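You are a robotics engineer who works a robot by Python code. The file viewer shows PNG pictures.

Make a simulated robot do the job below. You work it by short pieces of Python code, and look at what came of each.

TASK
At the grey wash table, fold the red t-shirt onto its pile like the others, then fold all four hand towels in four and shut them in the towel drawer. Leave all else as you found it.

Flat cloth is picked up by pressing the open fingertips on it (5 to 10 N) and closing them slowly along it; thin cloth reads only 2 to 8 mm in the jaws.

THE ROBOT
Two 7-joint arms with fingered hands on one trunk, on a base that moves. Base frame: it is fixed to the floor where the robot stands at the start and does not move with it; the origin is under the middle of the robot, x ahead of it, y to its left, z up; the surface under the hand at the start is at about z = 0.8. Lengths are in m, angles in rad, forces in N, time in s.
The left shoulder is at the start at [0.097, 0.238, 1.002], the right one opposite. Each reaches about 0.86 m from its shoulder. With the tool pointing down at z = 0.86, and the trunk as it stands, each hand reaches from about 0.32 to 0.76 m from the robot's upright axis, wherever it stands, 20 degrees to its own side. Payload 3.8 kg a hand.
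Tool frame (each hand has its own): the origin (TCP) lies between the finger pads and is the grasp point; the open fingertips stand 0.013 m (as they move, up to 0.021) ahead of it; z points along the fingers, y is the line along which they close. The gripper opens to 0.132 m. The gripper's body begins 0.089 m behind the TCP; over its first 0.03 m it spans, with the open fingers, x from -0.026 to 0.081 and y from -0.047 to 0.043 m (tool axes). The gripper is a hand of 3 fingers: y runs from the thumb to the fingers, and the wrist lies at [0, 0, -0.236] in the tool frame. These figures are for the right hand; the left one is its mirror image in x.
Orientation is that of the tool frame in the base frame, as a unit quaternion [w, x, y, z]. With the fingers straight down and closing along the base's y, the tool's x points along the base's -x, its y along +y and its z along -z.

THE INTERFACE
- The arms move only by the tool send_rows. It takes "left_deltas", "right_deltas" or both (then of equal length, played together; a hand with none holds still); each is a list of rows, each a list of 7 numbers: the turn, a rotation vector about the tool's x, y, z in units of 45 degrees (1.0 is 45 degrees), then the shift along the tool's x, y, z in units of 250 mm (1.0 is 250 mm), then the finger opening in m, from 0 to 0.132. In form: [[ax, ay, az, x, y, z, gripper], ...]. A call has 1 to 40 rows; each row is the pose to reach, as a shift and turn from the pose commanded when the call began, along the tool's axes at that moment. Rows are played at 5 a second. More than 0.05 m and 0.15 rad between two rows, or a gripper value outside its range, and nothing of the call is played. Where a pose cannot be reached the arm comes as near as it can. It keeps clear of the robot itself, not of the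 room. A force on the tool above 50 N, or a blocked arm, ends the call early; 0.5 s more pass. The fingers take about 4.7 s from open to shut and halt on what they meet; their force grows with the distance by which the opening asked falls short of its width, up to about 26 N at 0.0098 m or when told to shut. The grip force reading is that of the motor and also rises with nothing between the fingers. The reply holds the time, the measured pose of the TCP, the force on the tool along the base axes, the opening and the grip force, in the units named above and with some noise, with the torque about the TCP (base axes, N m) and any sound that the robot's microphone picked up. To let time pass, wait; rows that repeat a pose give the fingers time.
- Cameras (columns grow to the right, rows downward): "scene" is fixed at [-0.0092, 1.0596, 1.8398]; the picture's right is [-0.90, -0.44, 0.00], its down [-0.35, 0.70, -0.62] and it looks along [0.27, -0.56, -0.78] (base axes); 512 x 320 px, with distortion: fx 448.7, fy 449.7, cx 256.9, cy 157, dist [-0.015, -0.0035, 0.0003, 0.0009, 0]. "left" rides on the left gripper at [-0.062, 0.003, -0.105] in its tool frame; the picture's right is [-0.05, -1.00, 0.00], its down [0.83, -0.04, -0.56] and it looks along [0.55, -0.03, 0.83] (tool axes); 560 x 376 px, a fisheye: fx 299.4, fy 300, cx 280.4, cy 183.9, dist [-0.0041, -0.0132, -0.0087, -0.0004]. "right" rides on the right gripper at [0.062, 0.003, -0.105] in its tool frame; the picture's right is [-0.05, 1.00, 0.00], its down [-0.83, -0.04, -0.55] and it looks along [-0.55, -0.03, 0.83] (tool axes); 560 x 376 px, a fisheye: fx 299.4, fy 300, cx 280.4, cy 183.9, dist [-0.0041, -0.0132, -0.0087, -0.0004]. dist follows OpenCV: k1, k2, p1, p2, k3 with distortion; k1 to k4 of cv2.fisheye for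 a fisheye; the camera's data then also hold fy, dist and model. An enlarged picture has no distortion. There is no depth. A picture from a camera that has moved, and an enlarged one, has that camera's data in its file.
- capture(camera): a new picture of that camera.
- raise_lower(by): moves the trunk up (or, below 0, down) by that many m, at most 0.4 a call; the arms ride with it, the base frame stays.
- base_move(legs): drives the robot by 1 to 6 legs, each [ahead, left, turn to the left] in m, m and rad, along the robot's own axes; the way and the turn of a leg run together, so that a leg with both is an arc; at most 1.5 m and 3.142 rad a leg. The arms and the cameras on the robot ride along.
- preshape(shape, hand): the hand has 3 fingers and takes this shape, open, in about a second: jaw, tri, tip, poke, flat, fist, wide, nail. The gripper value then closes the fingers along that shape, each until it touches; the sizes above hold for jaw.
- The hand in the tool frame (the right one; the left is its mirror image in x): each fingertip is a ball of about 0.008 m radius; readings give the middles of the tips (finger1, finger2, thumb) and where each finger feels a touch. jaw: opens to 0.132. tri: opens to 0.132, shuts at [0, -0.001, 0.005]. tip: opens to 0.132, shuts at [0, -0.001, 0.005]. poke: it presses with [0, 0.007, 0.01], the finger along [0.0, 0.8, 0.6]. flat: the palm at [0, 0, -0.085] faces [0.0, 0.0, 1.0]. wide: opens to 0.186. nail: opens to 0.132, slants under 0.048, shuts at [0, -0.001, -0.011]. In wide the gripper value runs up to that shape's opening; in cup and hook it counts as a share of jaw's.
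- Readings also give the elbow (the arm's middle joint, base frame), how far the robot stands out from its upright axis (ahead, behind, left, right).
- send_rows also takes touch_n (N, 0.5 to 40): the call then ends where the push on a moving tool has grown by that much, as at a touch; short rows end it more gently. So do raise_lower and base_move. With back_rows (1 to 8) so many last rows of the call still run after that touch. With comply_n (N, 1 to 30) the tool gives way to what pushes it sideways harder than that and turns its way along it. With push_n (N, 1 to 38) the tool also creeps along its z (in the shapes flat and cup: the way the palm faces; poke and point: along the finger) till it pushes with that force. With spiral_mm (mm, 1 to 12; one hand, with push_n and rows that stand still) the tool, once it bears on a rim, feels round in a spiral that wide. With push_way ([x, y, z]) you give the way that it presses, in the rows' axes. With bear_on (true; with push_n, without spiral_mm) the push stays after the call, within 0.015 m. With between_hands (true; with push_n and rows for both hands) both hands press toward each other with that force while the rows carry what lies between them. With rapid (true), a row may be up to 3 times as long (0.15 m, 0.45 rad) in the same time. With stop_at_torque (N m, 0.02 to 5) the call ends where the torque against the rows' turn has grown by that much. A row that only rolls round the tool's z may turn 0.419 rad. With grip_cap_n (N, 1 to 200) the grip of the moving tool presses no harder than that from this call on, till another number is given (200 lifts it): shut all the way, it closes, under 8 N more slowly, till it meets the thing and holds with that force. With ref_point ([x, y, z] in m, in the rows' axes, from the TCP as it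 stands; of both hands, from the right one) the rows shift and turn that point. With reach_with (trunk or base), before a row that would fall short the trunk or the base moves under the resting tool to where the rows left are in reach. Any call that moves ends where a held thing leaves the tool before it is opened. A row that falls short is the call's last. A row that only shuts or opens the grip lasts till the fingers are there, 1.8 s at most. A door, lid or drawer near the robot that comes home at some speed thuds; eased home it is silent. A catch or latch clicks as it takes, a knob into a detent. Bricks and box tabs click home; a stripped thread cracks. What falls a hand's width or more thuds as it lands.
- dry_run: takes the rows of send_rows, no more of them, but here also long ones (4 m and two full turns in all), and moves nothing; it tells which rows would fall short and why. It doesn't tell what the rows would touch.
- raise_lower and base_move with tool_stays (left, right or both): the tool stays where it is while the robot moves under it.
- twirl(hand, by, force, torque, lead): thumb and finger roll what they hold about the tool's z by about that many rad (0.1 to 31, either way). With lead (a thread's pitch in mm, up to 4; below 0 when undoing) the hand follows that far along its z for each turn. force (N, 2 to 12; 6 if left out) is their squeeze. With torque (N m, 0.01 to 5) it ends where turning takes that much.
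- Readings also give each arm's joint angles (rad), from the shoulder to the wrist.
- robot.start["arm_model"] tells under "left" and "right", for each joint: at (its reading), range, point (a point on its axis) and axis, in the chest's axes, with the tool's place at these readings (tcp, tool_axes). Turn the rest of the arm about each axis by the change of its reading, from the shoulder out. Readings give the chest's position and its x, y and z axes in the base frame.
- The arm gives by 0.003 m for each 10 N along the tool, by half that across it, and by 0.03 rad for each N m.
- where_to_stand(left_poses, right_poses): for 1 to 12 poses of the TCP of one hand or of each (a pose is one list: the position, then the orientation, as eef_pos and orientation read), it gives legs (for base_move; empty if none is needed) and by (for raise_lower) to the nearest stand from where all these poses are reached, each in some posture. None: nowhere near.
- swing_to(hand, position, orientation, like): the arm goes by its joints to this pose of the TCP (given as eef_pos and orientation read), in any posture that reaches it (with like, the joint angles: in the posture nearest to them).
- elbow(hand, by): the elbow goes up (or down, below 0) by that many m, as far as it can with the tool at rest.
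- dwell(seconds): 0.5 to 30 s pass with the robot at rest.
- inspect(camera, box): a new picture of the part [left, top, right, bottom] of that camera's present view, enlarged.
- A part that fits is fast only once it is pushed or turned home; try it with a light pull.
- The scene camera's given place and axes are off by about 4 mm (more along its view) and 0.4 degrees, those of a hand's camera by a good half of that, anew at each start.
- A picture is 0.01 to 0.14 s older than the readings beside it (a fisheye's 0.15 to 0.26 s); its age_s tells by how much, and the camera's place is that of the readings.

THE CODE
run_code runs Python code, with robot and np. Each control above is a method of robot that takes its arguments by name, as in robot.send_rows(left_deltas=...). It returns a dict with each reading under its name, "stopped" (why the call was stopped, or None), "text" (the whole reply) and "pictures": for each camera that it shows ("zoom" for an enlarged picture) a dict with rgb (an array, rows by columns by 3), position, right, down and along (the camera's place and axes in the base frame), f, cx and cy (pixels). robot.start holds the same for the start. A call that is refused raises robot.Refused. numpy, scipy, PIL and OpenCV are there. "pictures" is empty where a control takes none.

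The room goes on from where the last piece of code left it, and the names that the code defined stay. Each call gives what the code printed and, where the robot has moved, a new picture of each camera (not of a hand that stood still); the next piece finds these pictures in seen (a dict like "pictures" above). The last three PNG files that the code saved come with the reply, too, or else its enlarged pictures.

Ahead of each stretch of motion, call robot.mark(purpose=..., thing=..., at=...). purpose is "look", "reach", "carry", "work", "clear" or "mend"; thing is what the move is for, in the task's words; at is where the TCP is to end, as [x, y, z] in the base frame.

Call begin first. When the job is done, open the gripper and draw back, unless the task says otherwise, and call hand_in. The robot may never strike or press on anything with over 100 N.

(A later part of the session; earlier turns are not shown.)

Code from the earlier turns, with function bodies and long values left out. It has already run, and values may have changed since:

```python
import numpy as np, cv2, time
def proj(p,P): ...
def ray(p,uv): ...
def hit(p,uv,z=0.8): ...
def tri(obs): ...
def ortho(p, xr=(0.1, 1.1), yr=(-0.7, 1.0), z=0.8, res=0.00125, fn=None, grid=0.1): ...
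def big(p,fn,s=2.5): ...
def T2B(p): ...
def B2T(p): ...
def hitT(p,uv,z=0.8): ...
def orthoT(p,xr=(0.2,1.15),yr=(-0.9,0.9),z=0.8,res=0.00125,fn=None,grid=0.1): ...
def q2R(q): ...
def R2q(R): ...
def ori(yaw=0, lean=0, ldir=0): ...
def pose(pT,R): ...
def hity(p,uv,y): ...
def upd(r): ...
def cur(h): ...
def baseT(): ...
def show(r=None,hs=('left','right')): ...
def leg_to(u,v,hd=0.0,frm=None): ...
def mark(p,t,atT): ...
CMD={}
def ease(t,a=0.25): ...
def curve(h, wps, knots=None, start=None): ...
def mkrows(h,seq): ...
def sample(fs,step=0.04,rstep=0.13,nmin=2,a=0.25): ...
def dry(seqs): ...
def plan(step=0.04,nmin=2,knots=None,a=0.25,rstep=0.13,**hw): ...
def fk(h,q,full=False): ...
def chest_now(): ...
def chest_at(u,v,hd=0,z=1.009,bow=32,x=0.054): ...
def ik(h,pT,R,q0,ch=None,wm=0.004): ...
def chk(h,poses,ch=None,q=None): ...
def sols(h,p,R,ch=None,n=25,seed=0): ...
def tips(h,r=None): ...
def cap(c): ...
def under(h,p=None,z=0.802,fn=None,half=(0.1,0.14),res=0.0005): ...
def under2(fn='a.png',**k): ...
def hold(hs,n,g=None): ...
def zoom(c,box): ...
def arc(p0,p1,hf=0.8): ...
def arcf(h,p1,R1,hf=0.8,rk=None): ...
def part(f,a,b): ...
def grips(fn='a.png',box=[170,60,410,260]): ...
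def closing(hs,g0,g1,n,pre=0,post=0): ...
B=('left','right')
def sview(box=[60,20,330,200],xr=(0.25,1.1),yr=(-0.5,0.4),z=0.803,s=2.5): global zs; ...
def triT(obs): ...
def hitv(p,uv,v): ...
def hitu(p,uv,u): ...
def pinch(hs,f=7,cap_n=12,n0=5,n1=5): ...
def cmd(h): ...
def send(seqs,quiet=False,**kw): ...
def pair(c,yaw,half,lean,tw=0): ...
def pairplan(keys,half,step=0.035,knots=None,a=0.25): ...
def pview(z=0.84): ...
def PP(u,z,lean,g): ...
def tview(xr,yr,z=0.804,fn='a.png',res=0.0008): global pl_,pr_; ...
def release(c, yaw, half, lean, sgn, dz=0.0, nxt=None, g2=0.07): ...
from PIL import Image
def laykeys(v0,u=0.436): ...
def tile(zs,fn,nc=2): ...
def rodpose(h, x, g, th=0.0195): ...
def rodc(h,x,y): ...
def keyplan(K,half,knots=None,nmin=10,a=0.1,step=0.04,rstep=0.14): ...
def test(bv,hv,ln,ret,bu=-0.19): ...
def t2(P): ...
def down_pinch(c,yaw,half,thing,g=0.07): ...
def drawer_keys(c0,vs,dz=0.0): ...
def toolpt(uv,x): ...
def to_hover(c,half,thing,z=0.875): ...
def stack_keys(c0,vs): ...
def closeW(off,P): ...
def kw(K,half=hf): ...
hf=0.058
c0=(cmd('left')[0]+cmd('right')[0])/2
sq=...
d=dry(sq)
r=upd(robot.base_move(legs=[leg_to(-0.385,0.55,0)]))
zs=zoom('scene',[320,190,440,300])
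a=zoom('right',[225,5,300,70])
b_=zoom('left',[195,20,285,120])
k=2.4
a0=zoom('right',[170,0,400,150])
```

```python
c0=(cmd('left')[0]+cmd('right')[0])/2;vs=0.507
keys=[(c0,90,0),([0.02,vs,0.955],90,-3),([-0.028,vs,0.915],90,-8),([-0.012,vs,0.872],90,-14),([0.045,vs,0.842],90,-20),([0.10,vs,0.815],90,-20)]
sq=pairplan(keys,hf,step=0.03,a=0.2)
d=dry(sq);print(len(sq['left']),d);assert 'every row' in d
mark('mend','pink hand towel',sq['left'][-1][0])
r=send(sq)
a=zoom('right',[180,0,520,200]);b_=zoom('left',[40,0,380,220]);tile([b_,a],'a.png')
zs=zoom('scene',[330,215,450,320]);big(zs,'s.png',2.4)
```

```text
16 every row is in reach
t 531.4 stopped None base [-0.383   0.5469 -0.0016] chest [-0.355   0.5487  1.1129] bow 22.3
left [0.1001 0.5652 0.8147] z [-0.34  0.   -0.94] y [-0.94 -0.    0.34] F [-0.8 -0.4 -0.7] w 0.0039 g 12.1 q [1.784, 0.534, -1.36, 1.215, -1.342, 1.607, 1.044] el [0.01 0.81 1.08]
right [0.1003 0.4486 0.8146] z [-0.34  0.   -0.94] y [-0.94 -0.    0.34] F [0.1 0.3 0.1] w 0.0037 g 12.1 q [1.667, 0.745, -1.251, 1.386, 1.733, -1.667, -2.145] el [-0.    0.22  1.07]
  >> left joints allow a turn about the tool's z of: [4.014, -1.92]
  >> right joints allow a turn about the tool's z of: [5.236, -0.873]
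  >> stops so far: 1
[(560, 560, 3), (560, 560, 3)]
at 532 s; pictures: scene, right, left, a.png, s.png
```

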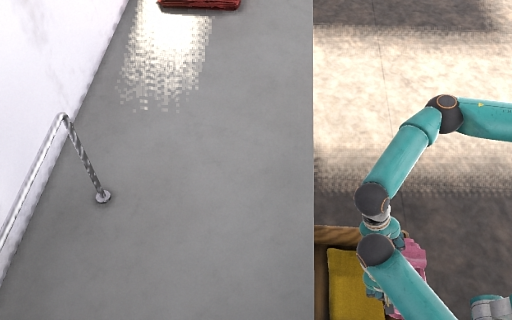

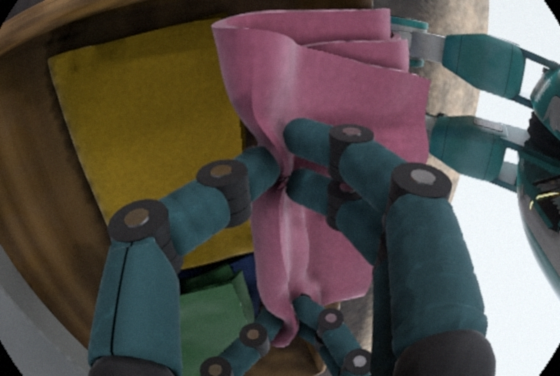

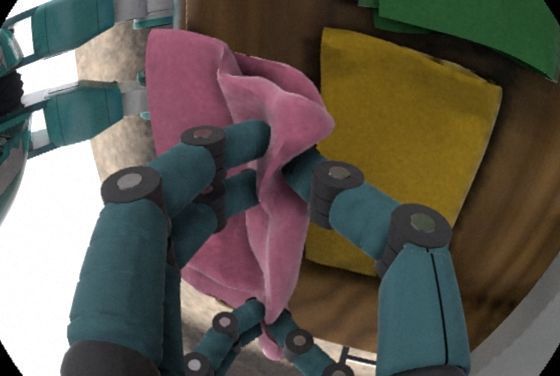

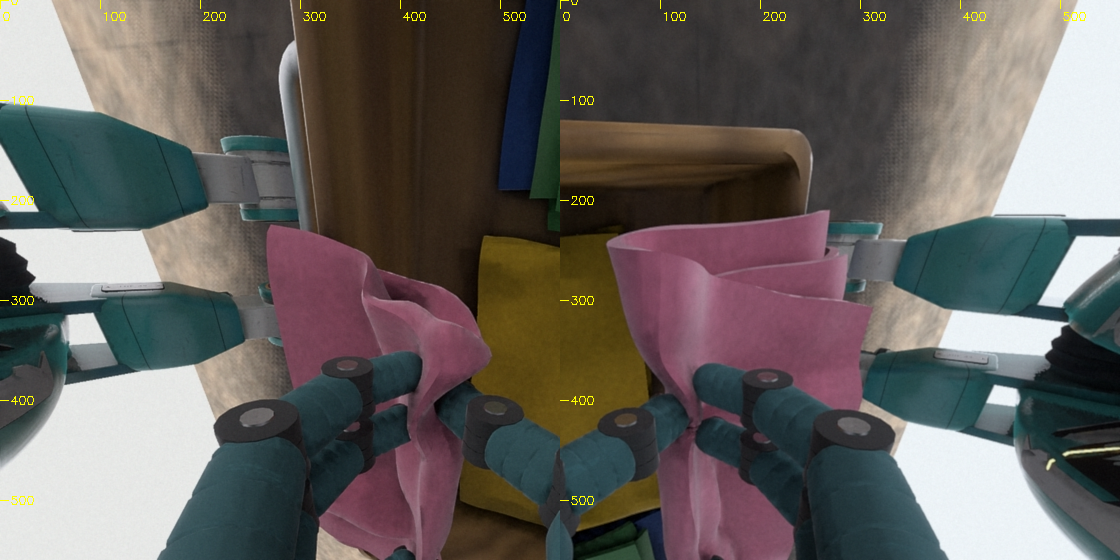

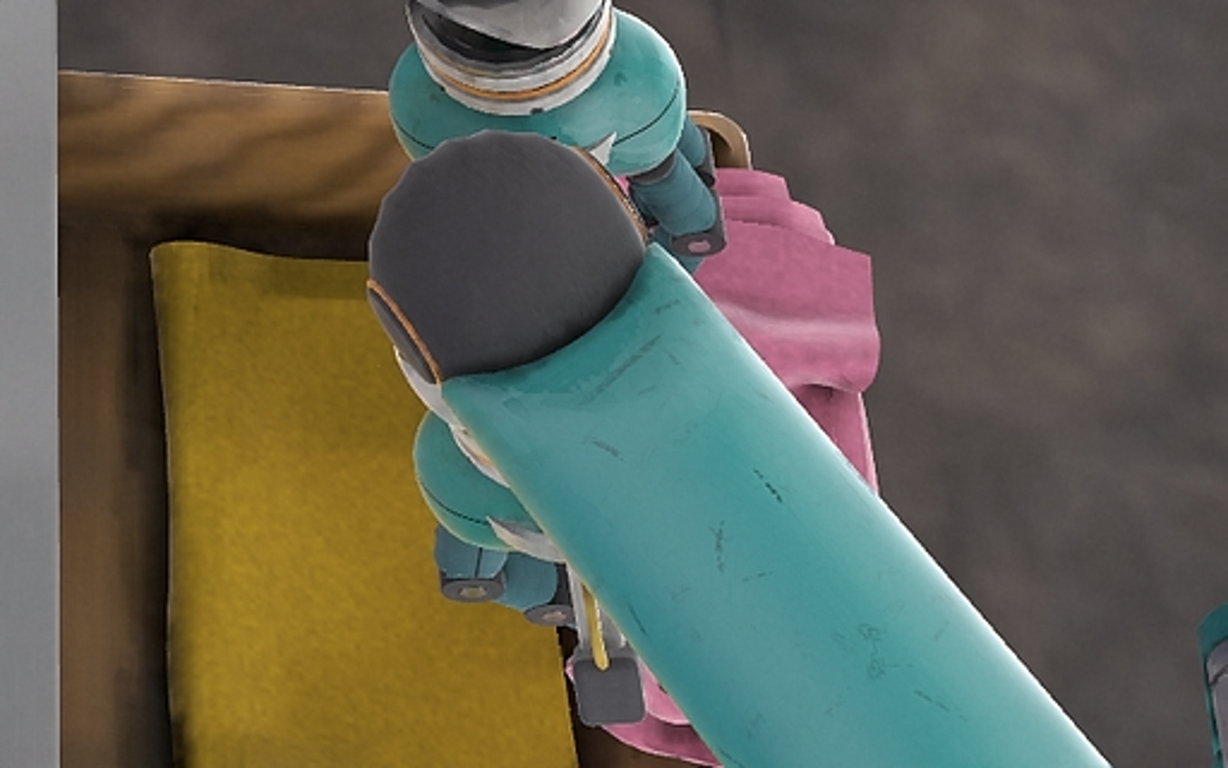

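```python
c0=(cmd('left')[0]+cmd('right')[0])/2
keys=[(c0,90,-20),([0.148,vs,0.785],90,-15),([0.183,vs,0.757],90,-7),([0.205,vs,0.74],90,1)]
sq=pairplan(keys,hf,step=0.018,a=0.25)
d=dry(sq);print(len(sq['left']),d);assert 'every row' in d
mark('mend','pink hand towel',sq['left'][-1][0])
r=send(sq)
a=zoom('right',[200,0,540,230]);b_=zoom('left',[20,0,360,230]);tile([b_,a],'a.png')
tview((0.0,0.32),(0.33,0.69),z=0.715,fn='b.png',res=0.0006)
zs=zoom('scene',[310,225,430,320]);big(zs,'s.png',2.4)
```

```text
11 every row is in reach
t 534.9 stopped None base [-0.383   0.5469 -0.0016] chest [-0.3548  0.5486  1.1125] bow 22.3
left [0.2043 0.5652 0.7399] z [ 0.01 -0.   -1.  ] y [-1.   -0.   -0.01] F [-1.2 -0.7 -0.2] w 0.0039 g 12.8 q [1.749, 0.433, -1.461, 0.993, -1.625, 1.297, 0.942] el [0.01 0.78 1.05]
right [0.2058 0.4486 0.7399] z [ 0.01  0.   -1.  ] y [-1.    0.   -0.01] F [-1.   0.4  0.2] w 0.0036 g 12.1 q [1.635, 0.649, -1.339, 1.182, 1.421, -1.344, -2.244] el [-0.    0.24  1.04]
  >> left joints allow a turn about the tool's z of: [3.84, -2.094]
  >> right joints allow a turn about the tool's z of: [6.283, -0.698]
  >> stops so far: 1
[(560, 560, 3), (560, 560, 3)]
at 535 s; pictures: scene, right, left, a.png, b.png, s.png
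```

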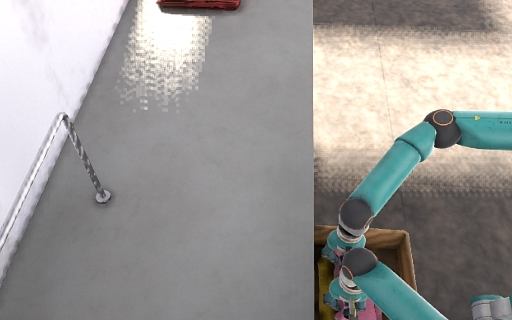

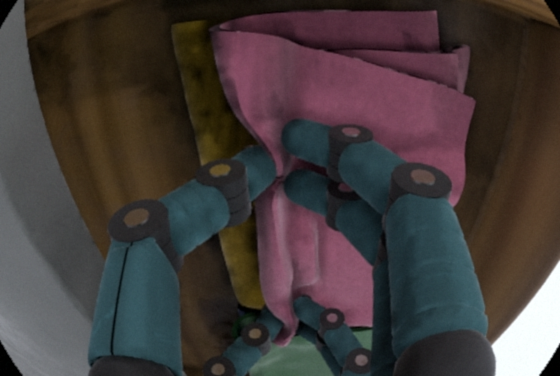

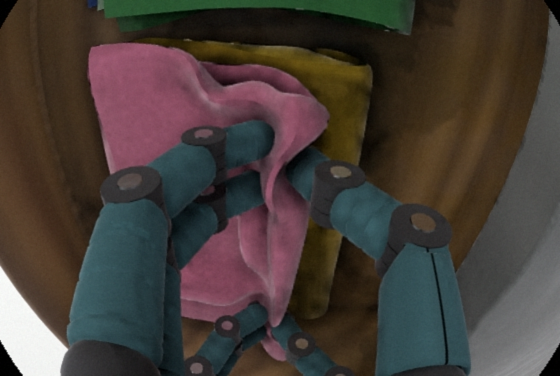

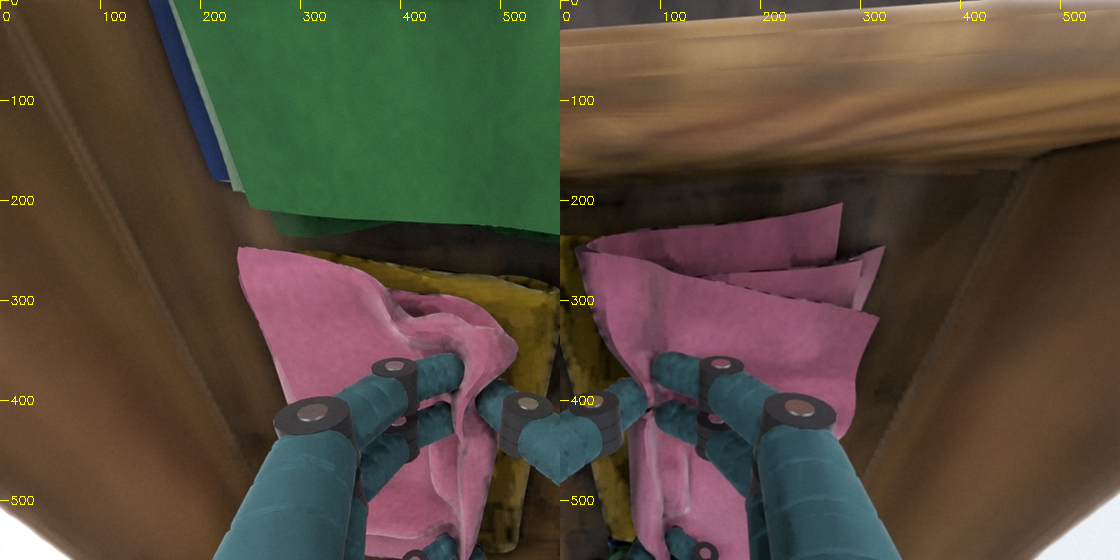

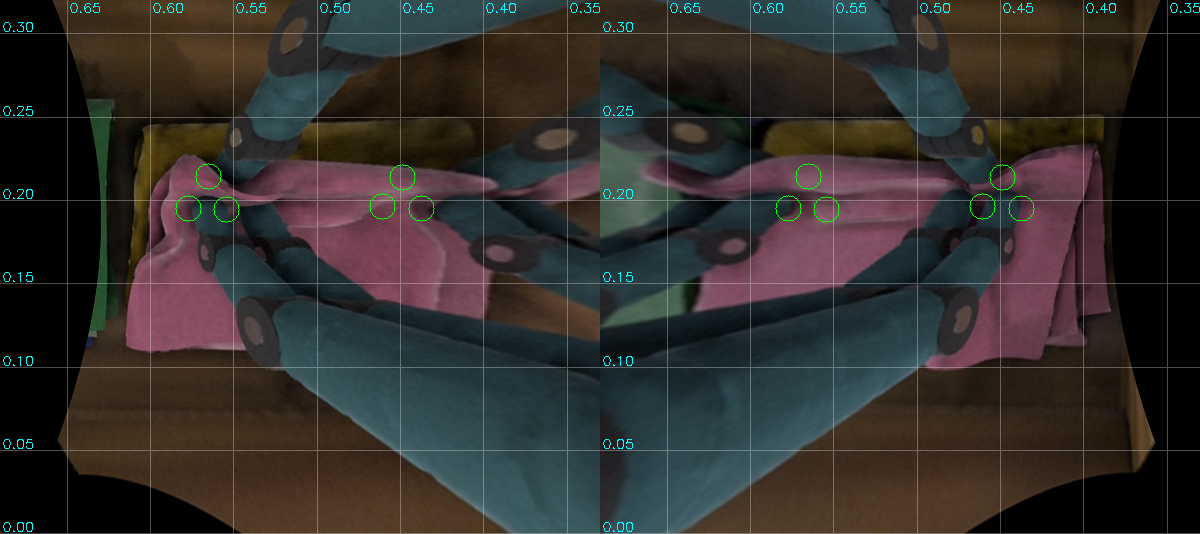

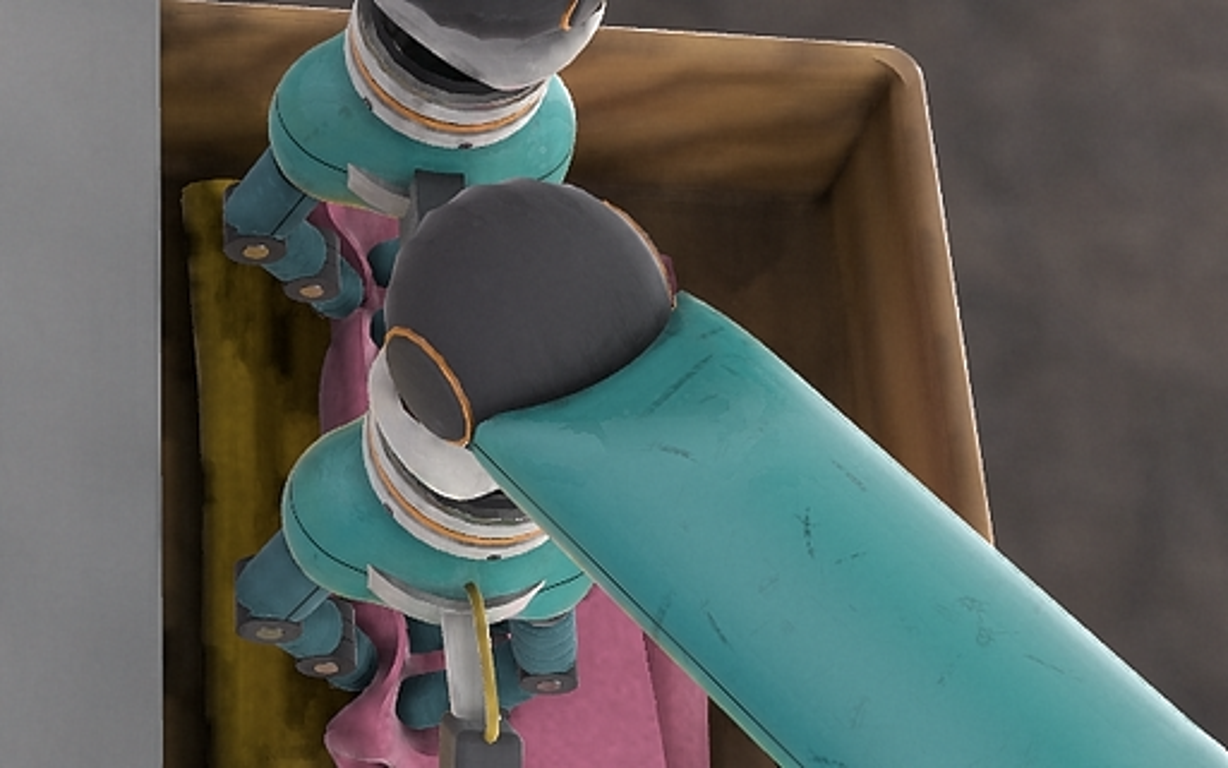

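```python
print(cur('left'),cur('right'))
```

```text
(array([0.2043, 0.5652, 0.7399]), Rotation.from_matrix(array([[ 0.3733, -0.9276,  0.0139],
                            [-0.9277, -0.3733,  0.0027],
                            [ 0.0027, -0.0139, -0.9999]])), 0.0039) (array([0.2058, 0.4486, 0.7399]), Rotation.from_matrix(array([[ 0.3708, -0.9287,  0.0117],
                            [-0.9287, -0.3707,  0.0066],
                            [-0.0018, -0.0133, -0.9999]])), 0.0036)
at 535 s; pictures: none, as the robot has not moved
```

```python
vs=0.507;hf=0.058
K=[([0.213,vs,0.739],90,8,0.04),([0.228,vs,0.743],90,21,0.04),([0.225,vs,0.78],90,19,0.04),([0.19,vs,0.83],90,10,0.04),([0.15,vs,0.87],90,4,0.04)]
sq=keyplan(K,hf,knots=[0.36,0.55,0.68,0.84,1],nmin=17)
print(dry(sq))
for q in sq['left']: print(q[0].round(3),round(q[2],3))
tview((0.02,0.32),(0.33,0.70),z=0.72,fn='a.png')
grips('b.png')
Image.fromarray(cap('scene')['rgb']).resize((1024,640)).save('c.png')
```

```text
every row is in reach
[0.205 0.565 0.74 ] 0.002
[0.205 0.565 0.739] 0.008
[0.206 0.565 0.739] 0.016
[0.208 0.565 0.739] 0.023
[0.21  0.565 0.739] 0.03
[0.212 0.565 0.739] 0.037
[0.216 0.565 0.739] 0.04
[0.223 0.565 0.74 ] 0.04
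[0.228 0.565 0.742] 0.04
[0.228 0.565 0.752] 0.04
[0.226 0.565 0.775] 0.04
[0.219 0.565 0.795] 0.04
[0.202 0.565 0.816] 0.04
[0.185 0.565 0.835] 0.04
[0.169 0.565 0.852] 0.04
[0.155 0.565 0.866] 0.04
[0.15  0.565 0.87 ] 0.04
at 535 s; pictures: scene, a.png, b.png, c.png
```

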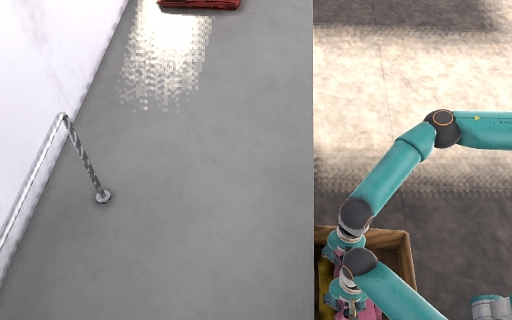

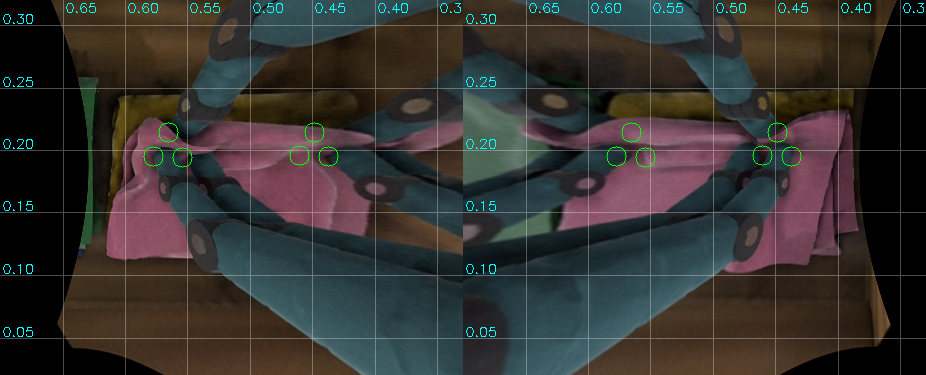

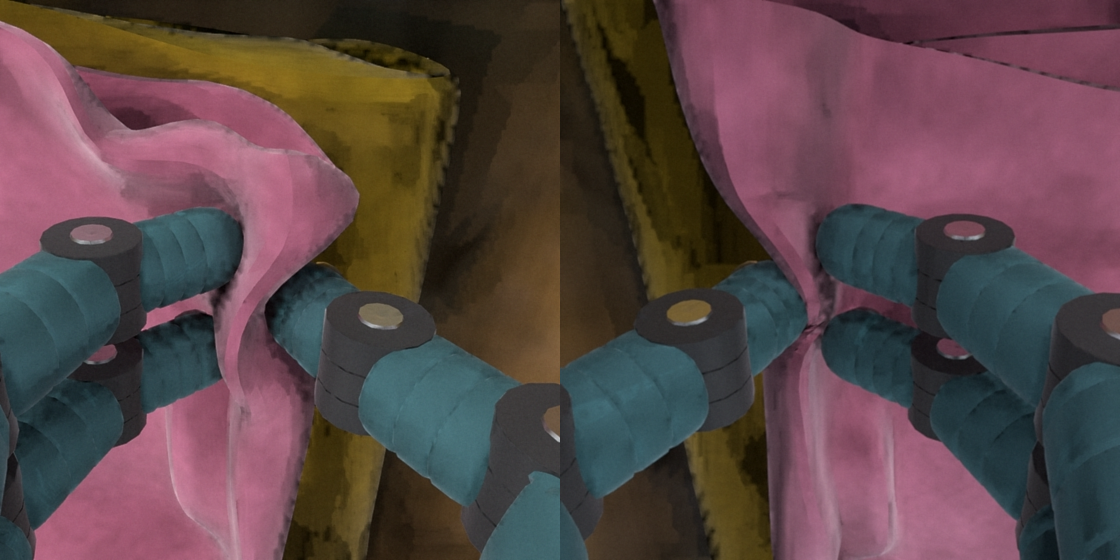

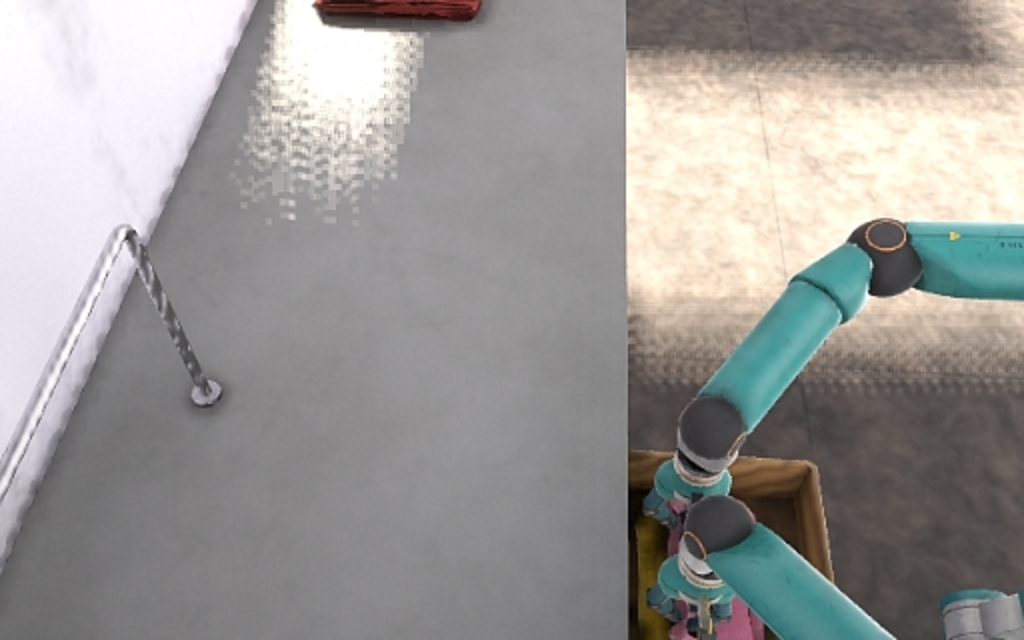

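```python
K=[([0.213,vs,0.739],90,8,0.04),([0.228,vs,0.743],90,21,0.04),([0.225,vs,0.78],90,19,0.04),([0.195,vs,0.805],90,10,0.04),([0.165,vs,0.812],90,4,0.04)]
sq=keyplan(K,hf,knots=[0.38,0.58,0.72,0.87,1],nmin=16)
print(dry(sq))
mark('clear','pink hand towel',[0.165,vs+hf,0.812])
r=send(sq)
tview((0.02,0.32),(0.33,0.70),z=0.72,fn='a.png')
grips('b.png',box=[130,20,450,280])
```

```text
every row is in reach
t 538.6 stopped None base [-0.3829  0.5469 -0.0016] chest [-0.355   0.5484  1.1132] bow 22.2
left [0.1653 0.5648 0.8118] z [ 0.07  0.   -1.  ] y [-1.    0.   -0.07] F [-0.8 -0.1 -0.2] w 0.0401 g 0.0 q [1.854, 0.607, -1.47, 1.398, -1.63, 1.346, 1.201] el [0.01 0.82 1.11]
right [0.1659 0.4483 0.8118] z [ 0.07 -0.   -1.  ] y [-1.    0.   -0.07] F [-0.  -0.1  0.3] w 0.0388 g 0.0 q [1.703, 0.817, -1.316, 1.552, 1.422, -1.422, -2.023] el [-0.01  0.2   1.09]
  >> left joints allow a turn about the tool's z of: [4.189, -1.745]
  >> right joints allow a turn about the tool's z of: [5.061, -0.873]
  >> stops so far: 1
at 539 s; pictures: scene, right, left, a.png, b.png
```

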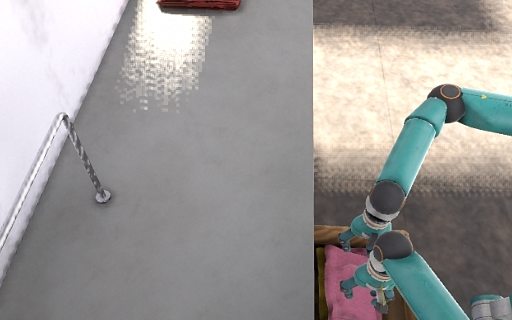

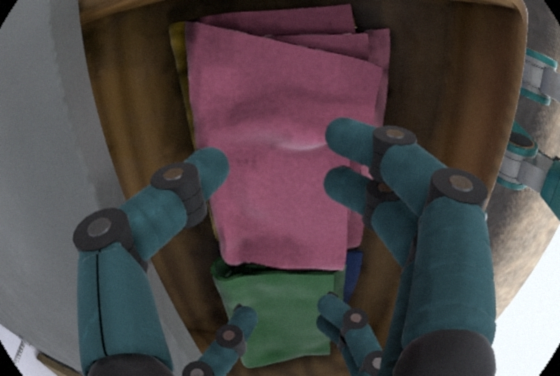

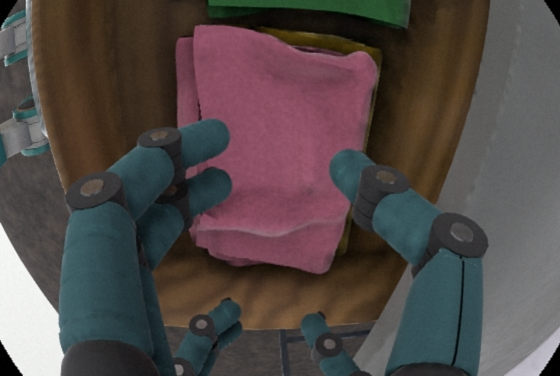

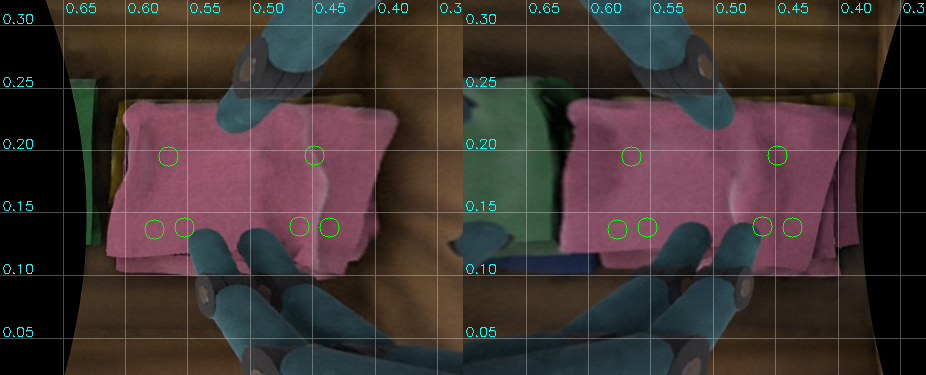

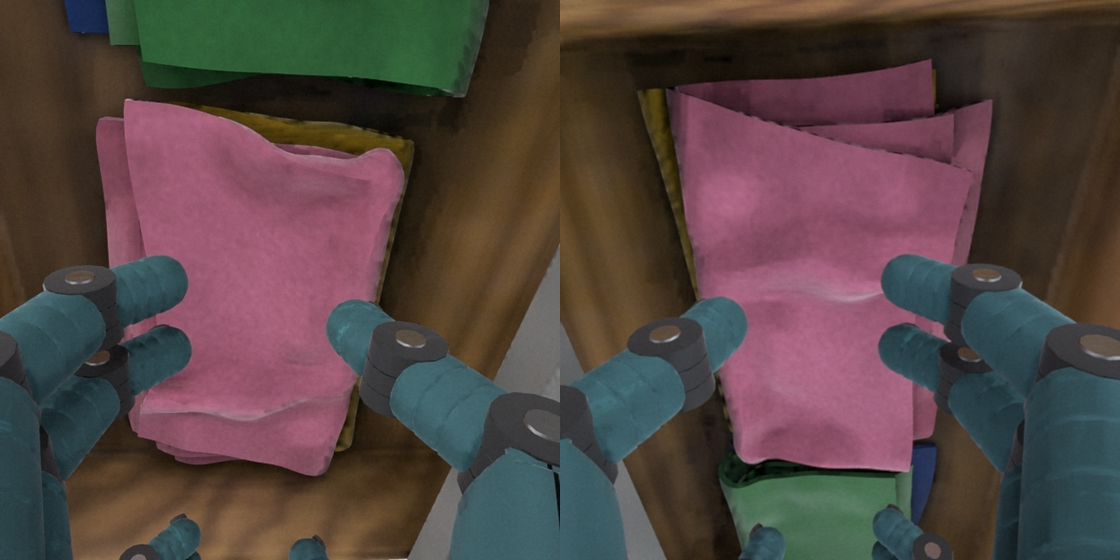

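```python
zl=zoom('left',[170,150,370,290]);zr=zoom('right',[180,0,400,170])
print(zl['rgb'].shape,zr['rgb'].shape)
def br(im,g=1.7): return np.clip(im.astype(float)*g,0,255).astype(np.uint8)
Image.fromarray(br(zl['rgb'])).save('a.png');Image.fromarray(br(zr['rgb'])).save('b.png')
```

```text
(560, 560, 3) (560, 560, 3)
at 539 s; pictures: a.png, b.png
```

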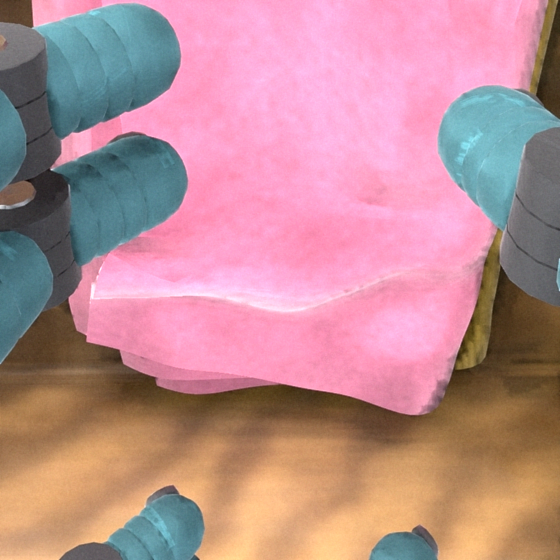

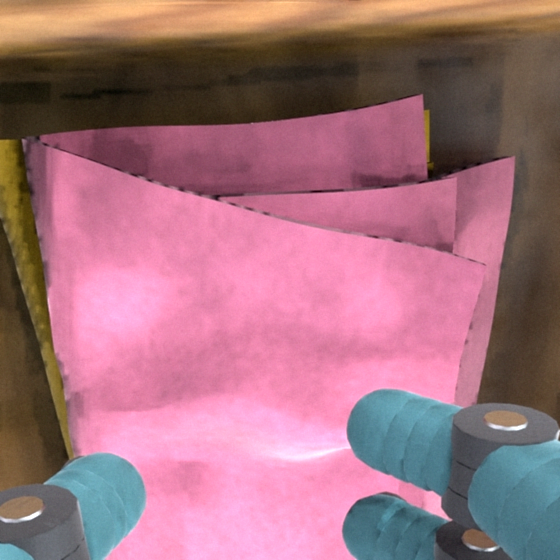

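```python
print('crest',triT([(zl,(295,308)),(zr,(300,455))]))
print('top-outer corner',triT([(zl,(88,342)),(zr,(486,265))]))
print('top-inner corner',triT([(zl,(122,362)),(zr,(456,178))]))
print('bot-outer corner',triT([(zl,(157,385)),(zr,(423,95))]))
print('fold end',triT([(zl,(425,413)),(zr,(40,138))]))
for nm,uv in dict(to=(486,265),ti=(456,178),bi=(515,156),bo=(423,95),fe=(40,138)).items():
    print(nm,[hitT(zr,uv,z).round(3) for z in (0.71,0.72,0.73)])
z2=zoom('left',[150,0,420,200]);z3=zoom('right',[190,180,380,320])
tile([z2,z3],'a.png')
```

```text
crest (array([0.1642, 0.4702, 0.7521]), array([0.0064, 0.0064]))
top-outer corner (array([0.1025, 0.4255, 0.7205]), array([0.0008, 0.0008]))
top-inner corner (array([0.1112, 0.4036, 0.7098]), array([0.0011, 0.0011]))
bot-outer corner (array([0.122 , 0.3833, 0.7036]), array([0.0006, 0.0006]))
fold end (array([0.2263, 0.3873, 0.7239]), array([0.0004, 0.0004]))
to [array([[0.101, 0.427, 0.71 ]]), array([[0.103, 0.426, 0.72 ]]), array([[0.106, 0.424, 0.73 ]])]
ti [array([[0.112, 0.404, 0.71 ]]), array([[0.115, 0.403, 0.72 ]]), array([[0.117, 0.402, 0.73 ]])]
bi [array([[0.097, 0.399, 0.71 ]]), array([[0.1  , 0.398, 0.72 ]]), array([[0.103, 0.398, 0.73 ]])]
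bo [array([[0.124, 0.383, 0.71 ]]), array([[0.125, 0.384, 0.72 ]]), array([[0.127, 0.384, 0.73 ]])]
fe [array([[0.232, 0.387, 0.71 ]]), array([[0.228, 0.387, 0.72 ]]), array([[0.225, 0.387, 0.73 ]])]
[(560, 560, 3), (560, 560, 3)]
at 539 s; pictures: a.png
```

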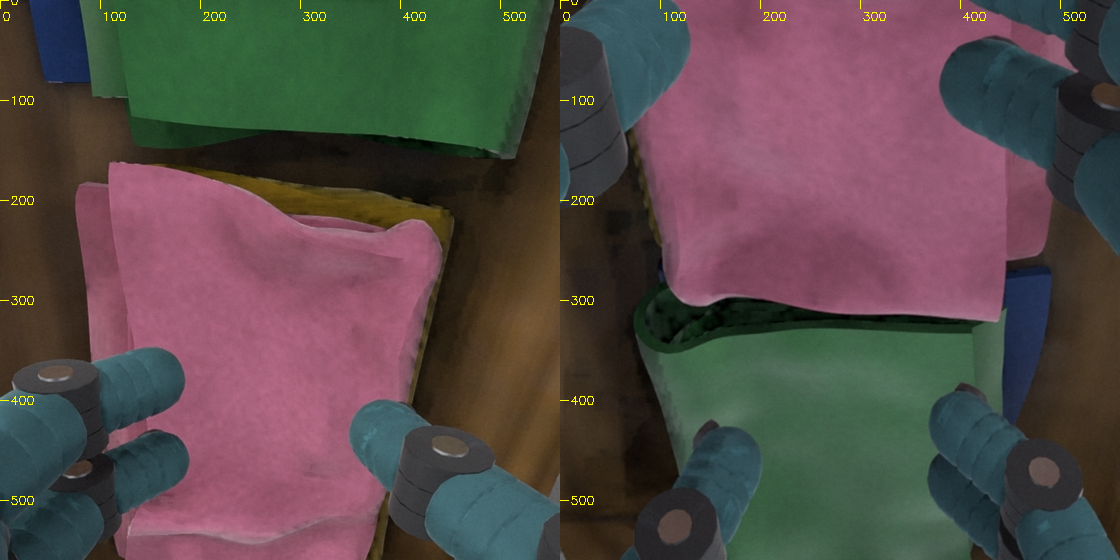

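```python
R0=ori(90,0,0)
sq=plan(left=[(np.array([0.162,0.562,0.765]),R0,0.04),(np.array([0.16,0.56,0.727]),R0,0.04)],
        right=[(np.array([0.135,0.441,0.77]),R0,0.012),(np.array([0.128,0.44,0.729]),R0,0.004)],step=0.018,nmin=9)
print(dry(sq))
mark('reach','pink hand towel',[0.128,0.44,0.722])
r=send(sq,quiet=True)
r=send(hold(B,5),push_n=2.5)
tview((0.02,0.32),(0.33,0.70),z=0.715,fn='a.png')
grips('b.png',box=[130,20,450,280])
```

```text
every row is in reach
t 542.1 stopped None base [-0.383   0.5469  0.0004] chest [-0.3553  0.5485  1.1135] bow 22.2
left [0.1603 0.5602 0.7225] z [ 0. -0. -1.] y [-1.  0. -0.] F [-0.7  0.4  1.6] w 0.0401 g 0.2 q [1.721, 0.487, -1.51, 1.204, -1.655, 1.257, 1.103] el [0.01 0.8  1.05]
right [0.1289 0.4398 0.7252] z [ 0.  0. -1.] y [-1.  0. -0.] F [-0.1 -0.3  0.3] w 0.0037 g 0.0 q [1.569, 0.794, -1.388, 1.562, 1.36, -1.312, -2.002] el [-0.02  0.19  1.04]
  >> left_mean force: [-0.76, 0.1, 0.53]
  >> right_mean force: [-0.21, -0.19, 0.46]
  >> left joints allow a turn about the tool's z of: [4.014, -1.92]
  >> right joints allow a turn about the tool's z of: [5.411, -0.873]
  >> stops so far: 1
at 542 s; pictures: scene, right, left, a.png, b.png
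```

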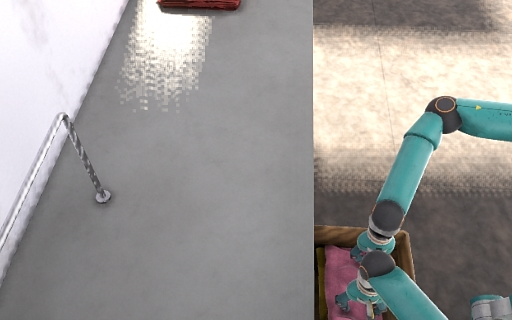

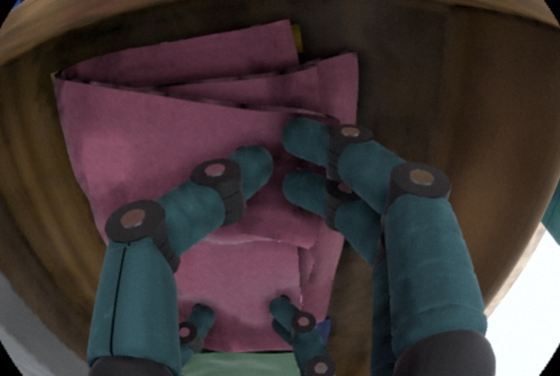

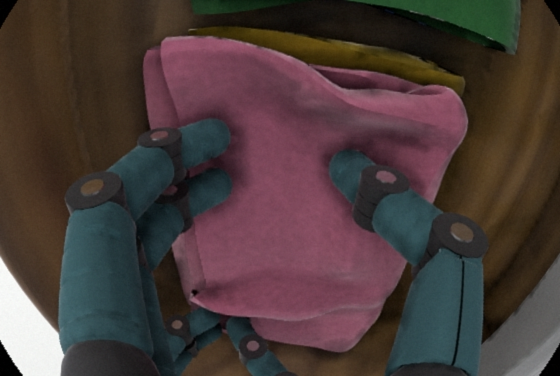

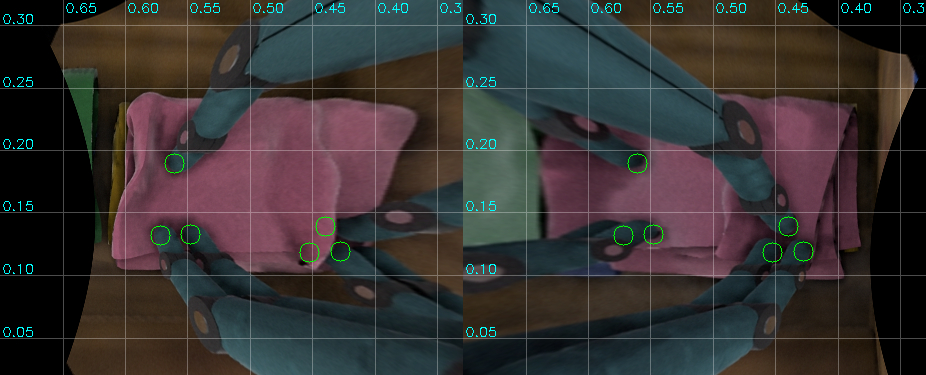

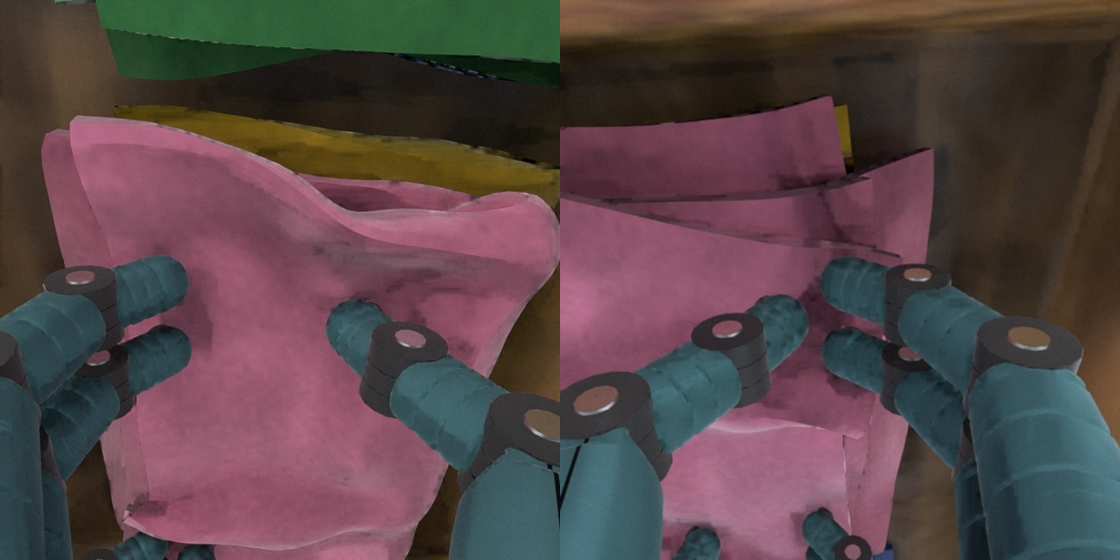

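```python
pr,Rr_,gr=cmd('right');pl,Rl_,gl=cmd('left')
ss=[0,0,0,0.05,0.17,0.33,0.5,0.67,0.83,0.95,1]
sq={'left':[(pl,Rl_,gl)]*len(ss),'right':[(pr+s*np.array([0.004,-0.026,0]),Rr_,gr) for s in ss]}
mark('work','pink hand towel',pr+[0.004,-0.026,0])
r=send(sq,push_n=2.2)
tview((0.02,0.32),(0.33,0.70),z=0.715,fn='a.png')
grips('b.png',box=[130,20,450,280])
```

```text
t 544.8 stopped None base [-0.3829  0.5469  0.0004] chest [-0.3553  0.5485  1.1135] bow 22.2
left [0.1601 0.5599 0.7208] z [ 0.   -0.01 -1.  ] y [-1. -0. -0.] F [-0.7 -0.1  1.6] w 0.0404 g 0.1 q [1.719, 0.487, -1.511, 1.203, -1.656, 1.253, 1.103] el [0.01 0.8  1.05]
right [0.1328 0.4134 0.72  ] z [ 0.  0. -1.] y [-1.  0. -0.] F [-0.6  0.6  1.3] w 0.005 g 0.0 q [1.543, 0.846, -1.382, 1.567, 1.36, -1.293, -2.053] el [-0.03  0.17  1.04]
  >> left joints allow a turn about the tool's z of: [4.014, -1.92]
  >> right joints allow a turn about the tool's z of: [5.585, -0.873]
  >> stops so far: 1
at 545 s; pictures: scene, right, a.png, b.png
```

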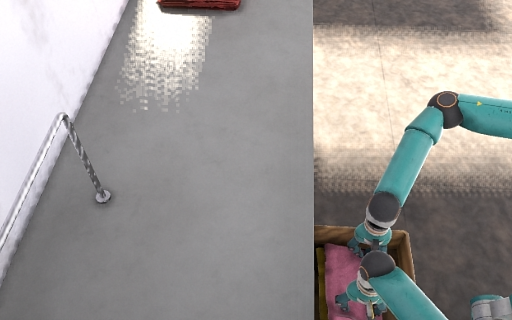

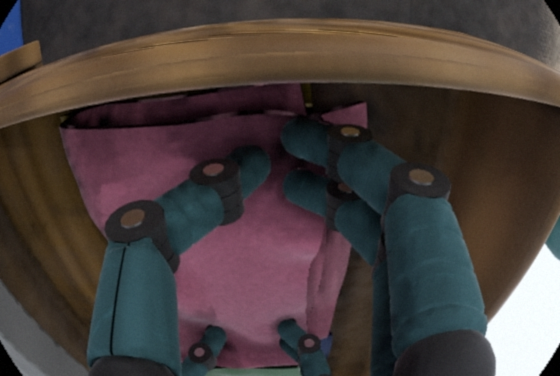

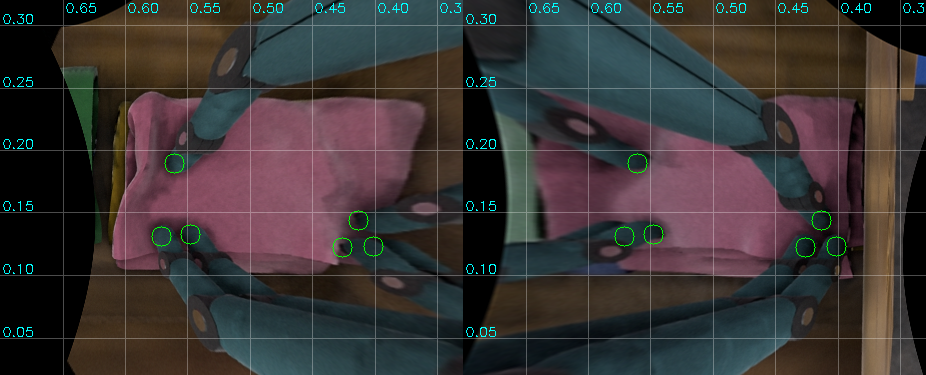

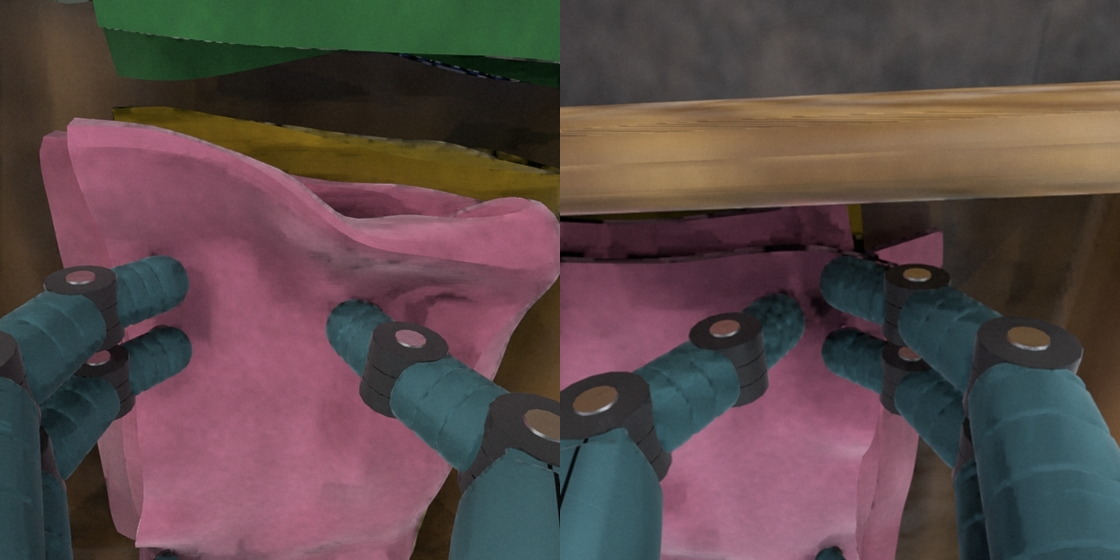

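```python
sq=plan(left=[(np.array([0.16,0.56,0.76]),R0,0.04),(np.array([0.145,0.60,0.825]),R0,0.05),(np.array([0.11,0.68,0.87]),R0,0.06)],
        right=[(np.array([0.133,0.414,0.76]),R0,0.005),(np.array([0.12,0.435,0.82]),R0,0.015),(np.array([0.085,0.47,0.85]),R0,0.03)],step=0.025,nmin=10)
print(dry(sq))
mark('clear','pink hand towel',[0.085,0.47,0.85])
r=send(sq)
tview((0.02,0.32),(0.33,0.90),z=0.715,fn='a.png',res=0.001)
grips('b.png',box=[130,0,450,280])
```

```text
every row is in reach
t 547.9 stopped None base [-0.3829  0.5469 -0.0016] chest [-0.3552  0.5485  1.1135] bow 22.2
left [0.1104 0.6793 0.8705] z [-0.  0. -1.] y [-1. -0.  0.] F [-0.6 -0.1 -0.1] w 0.0594 g 0.0 q [1.841, 1.007, -1.391, 1.794, -1.518, 1.445, 1.189] el [-0.03  0.94  1.14]
right [0.0848 0.4701 0.8497] z [ 0. -0. -1.] y [-1.  0. -0.] F [-0.4 -0.2  0.4] w 0.0295 g 0.0 q [1.744, 0.867, -1.286, 1.833, 1.513, -1.51, -1.792] el [-0.01  0.19  1.1 ]
  >> left joints allow a turn about the tool's z of: [4.189, -1.745]
  >> right joints allow a turn about the tool's z of: [4.712, -1.047]
  >> stops so far: 1
at 548 s; pictures: scene, right, left, a.png, b.png
```

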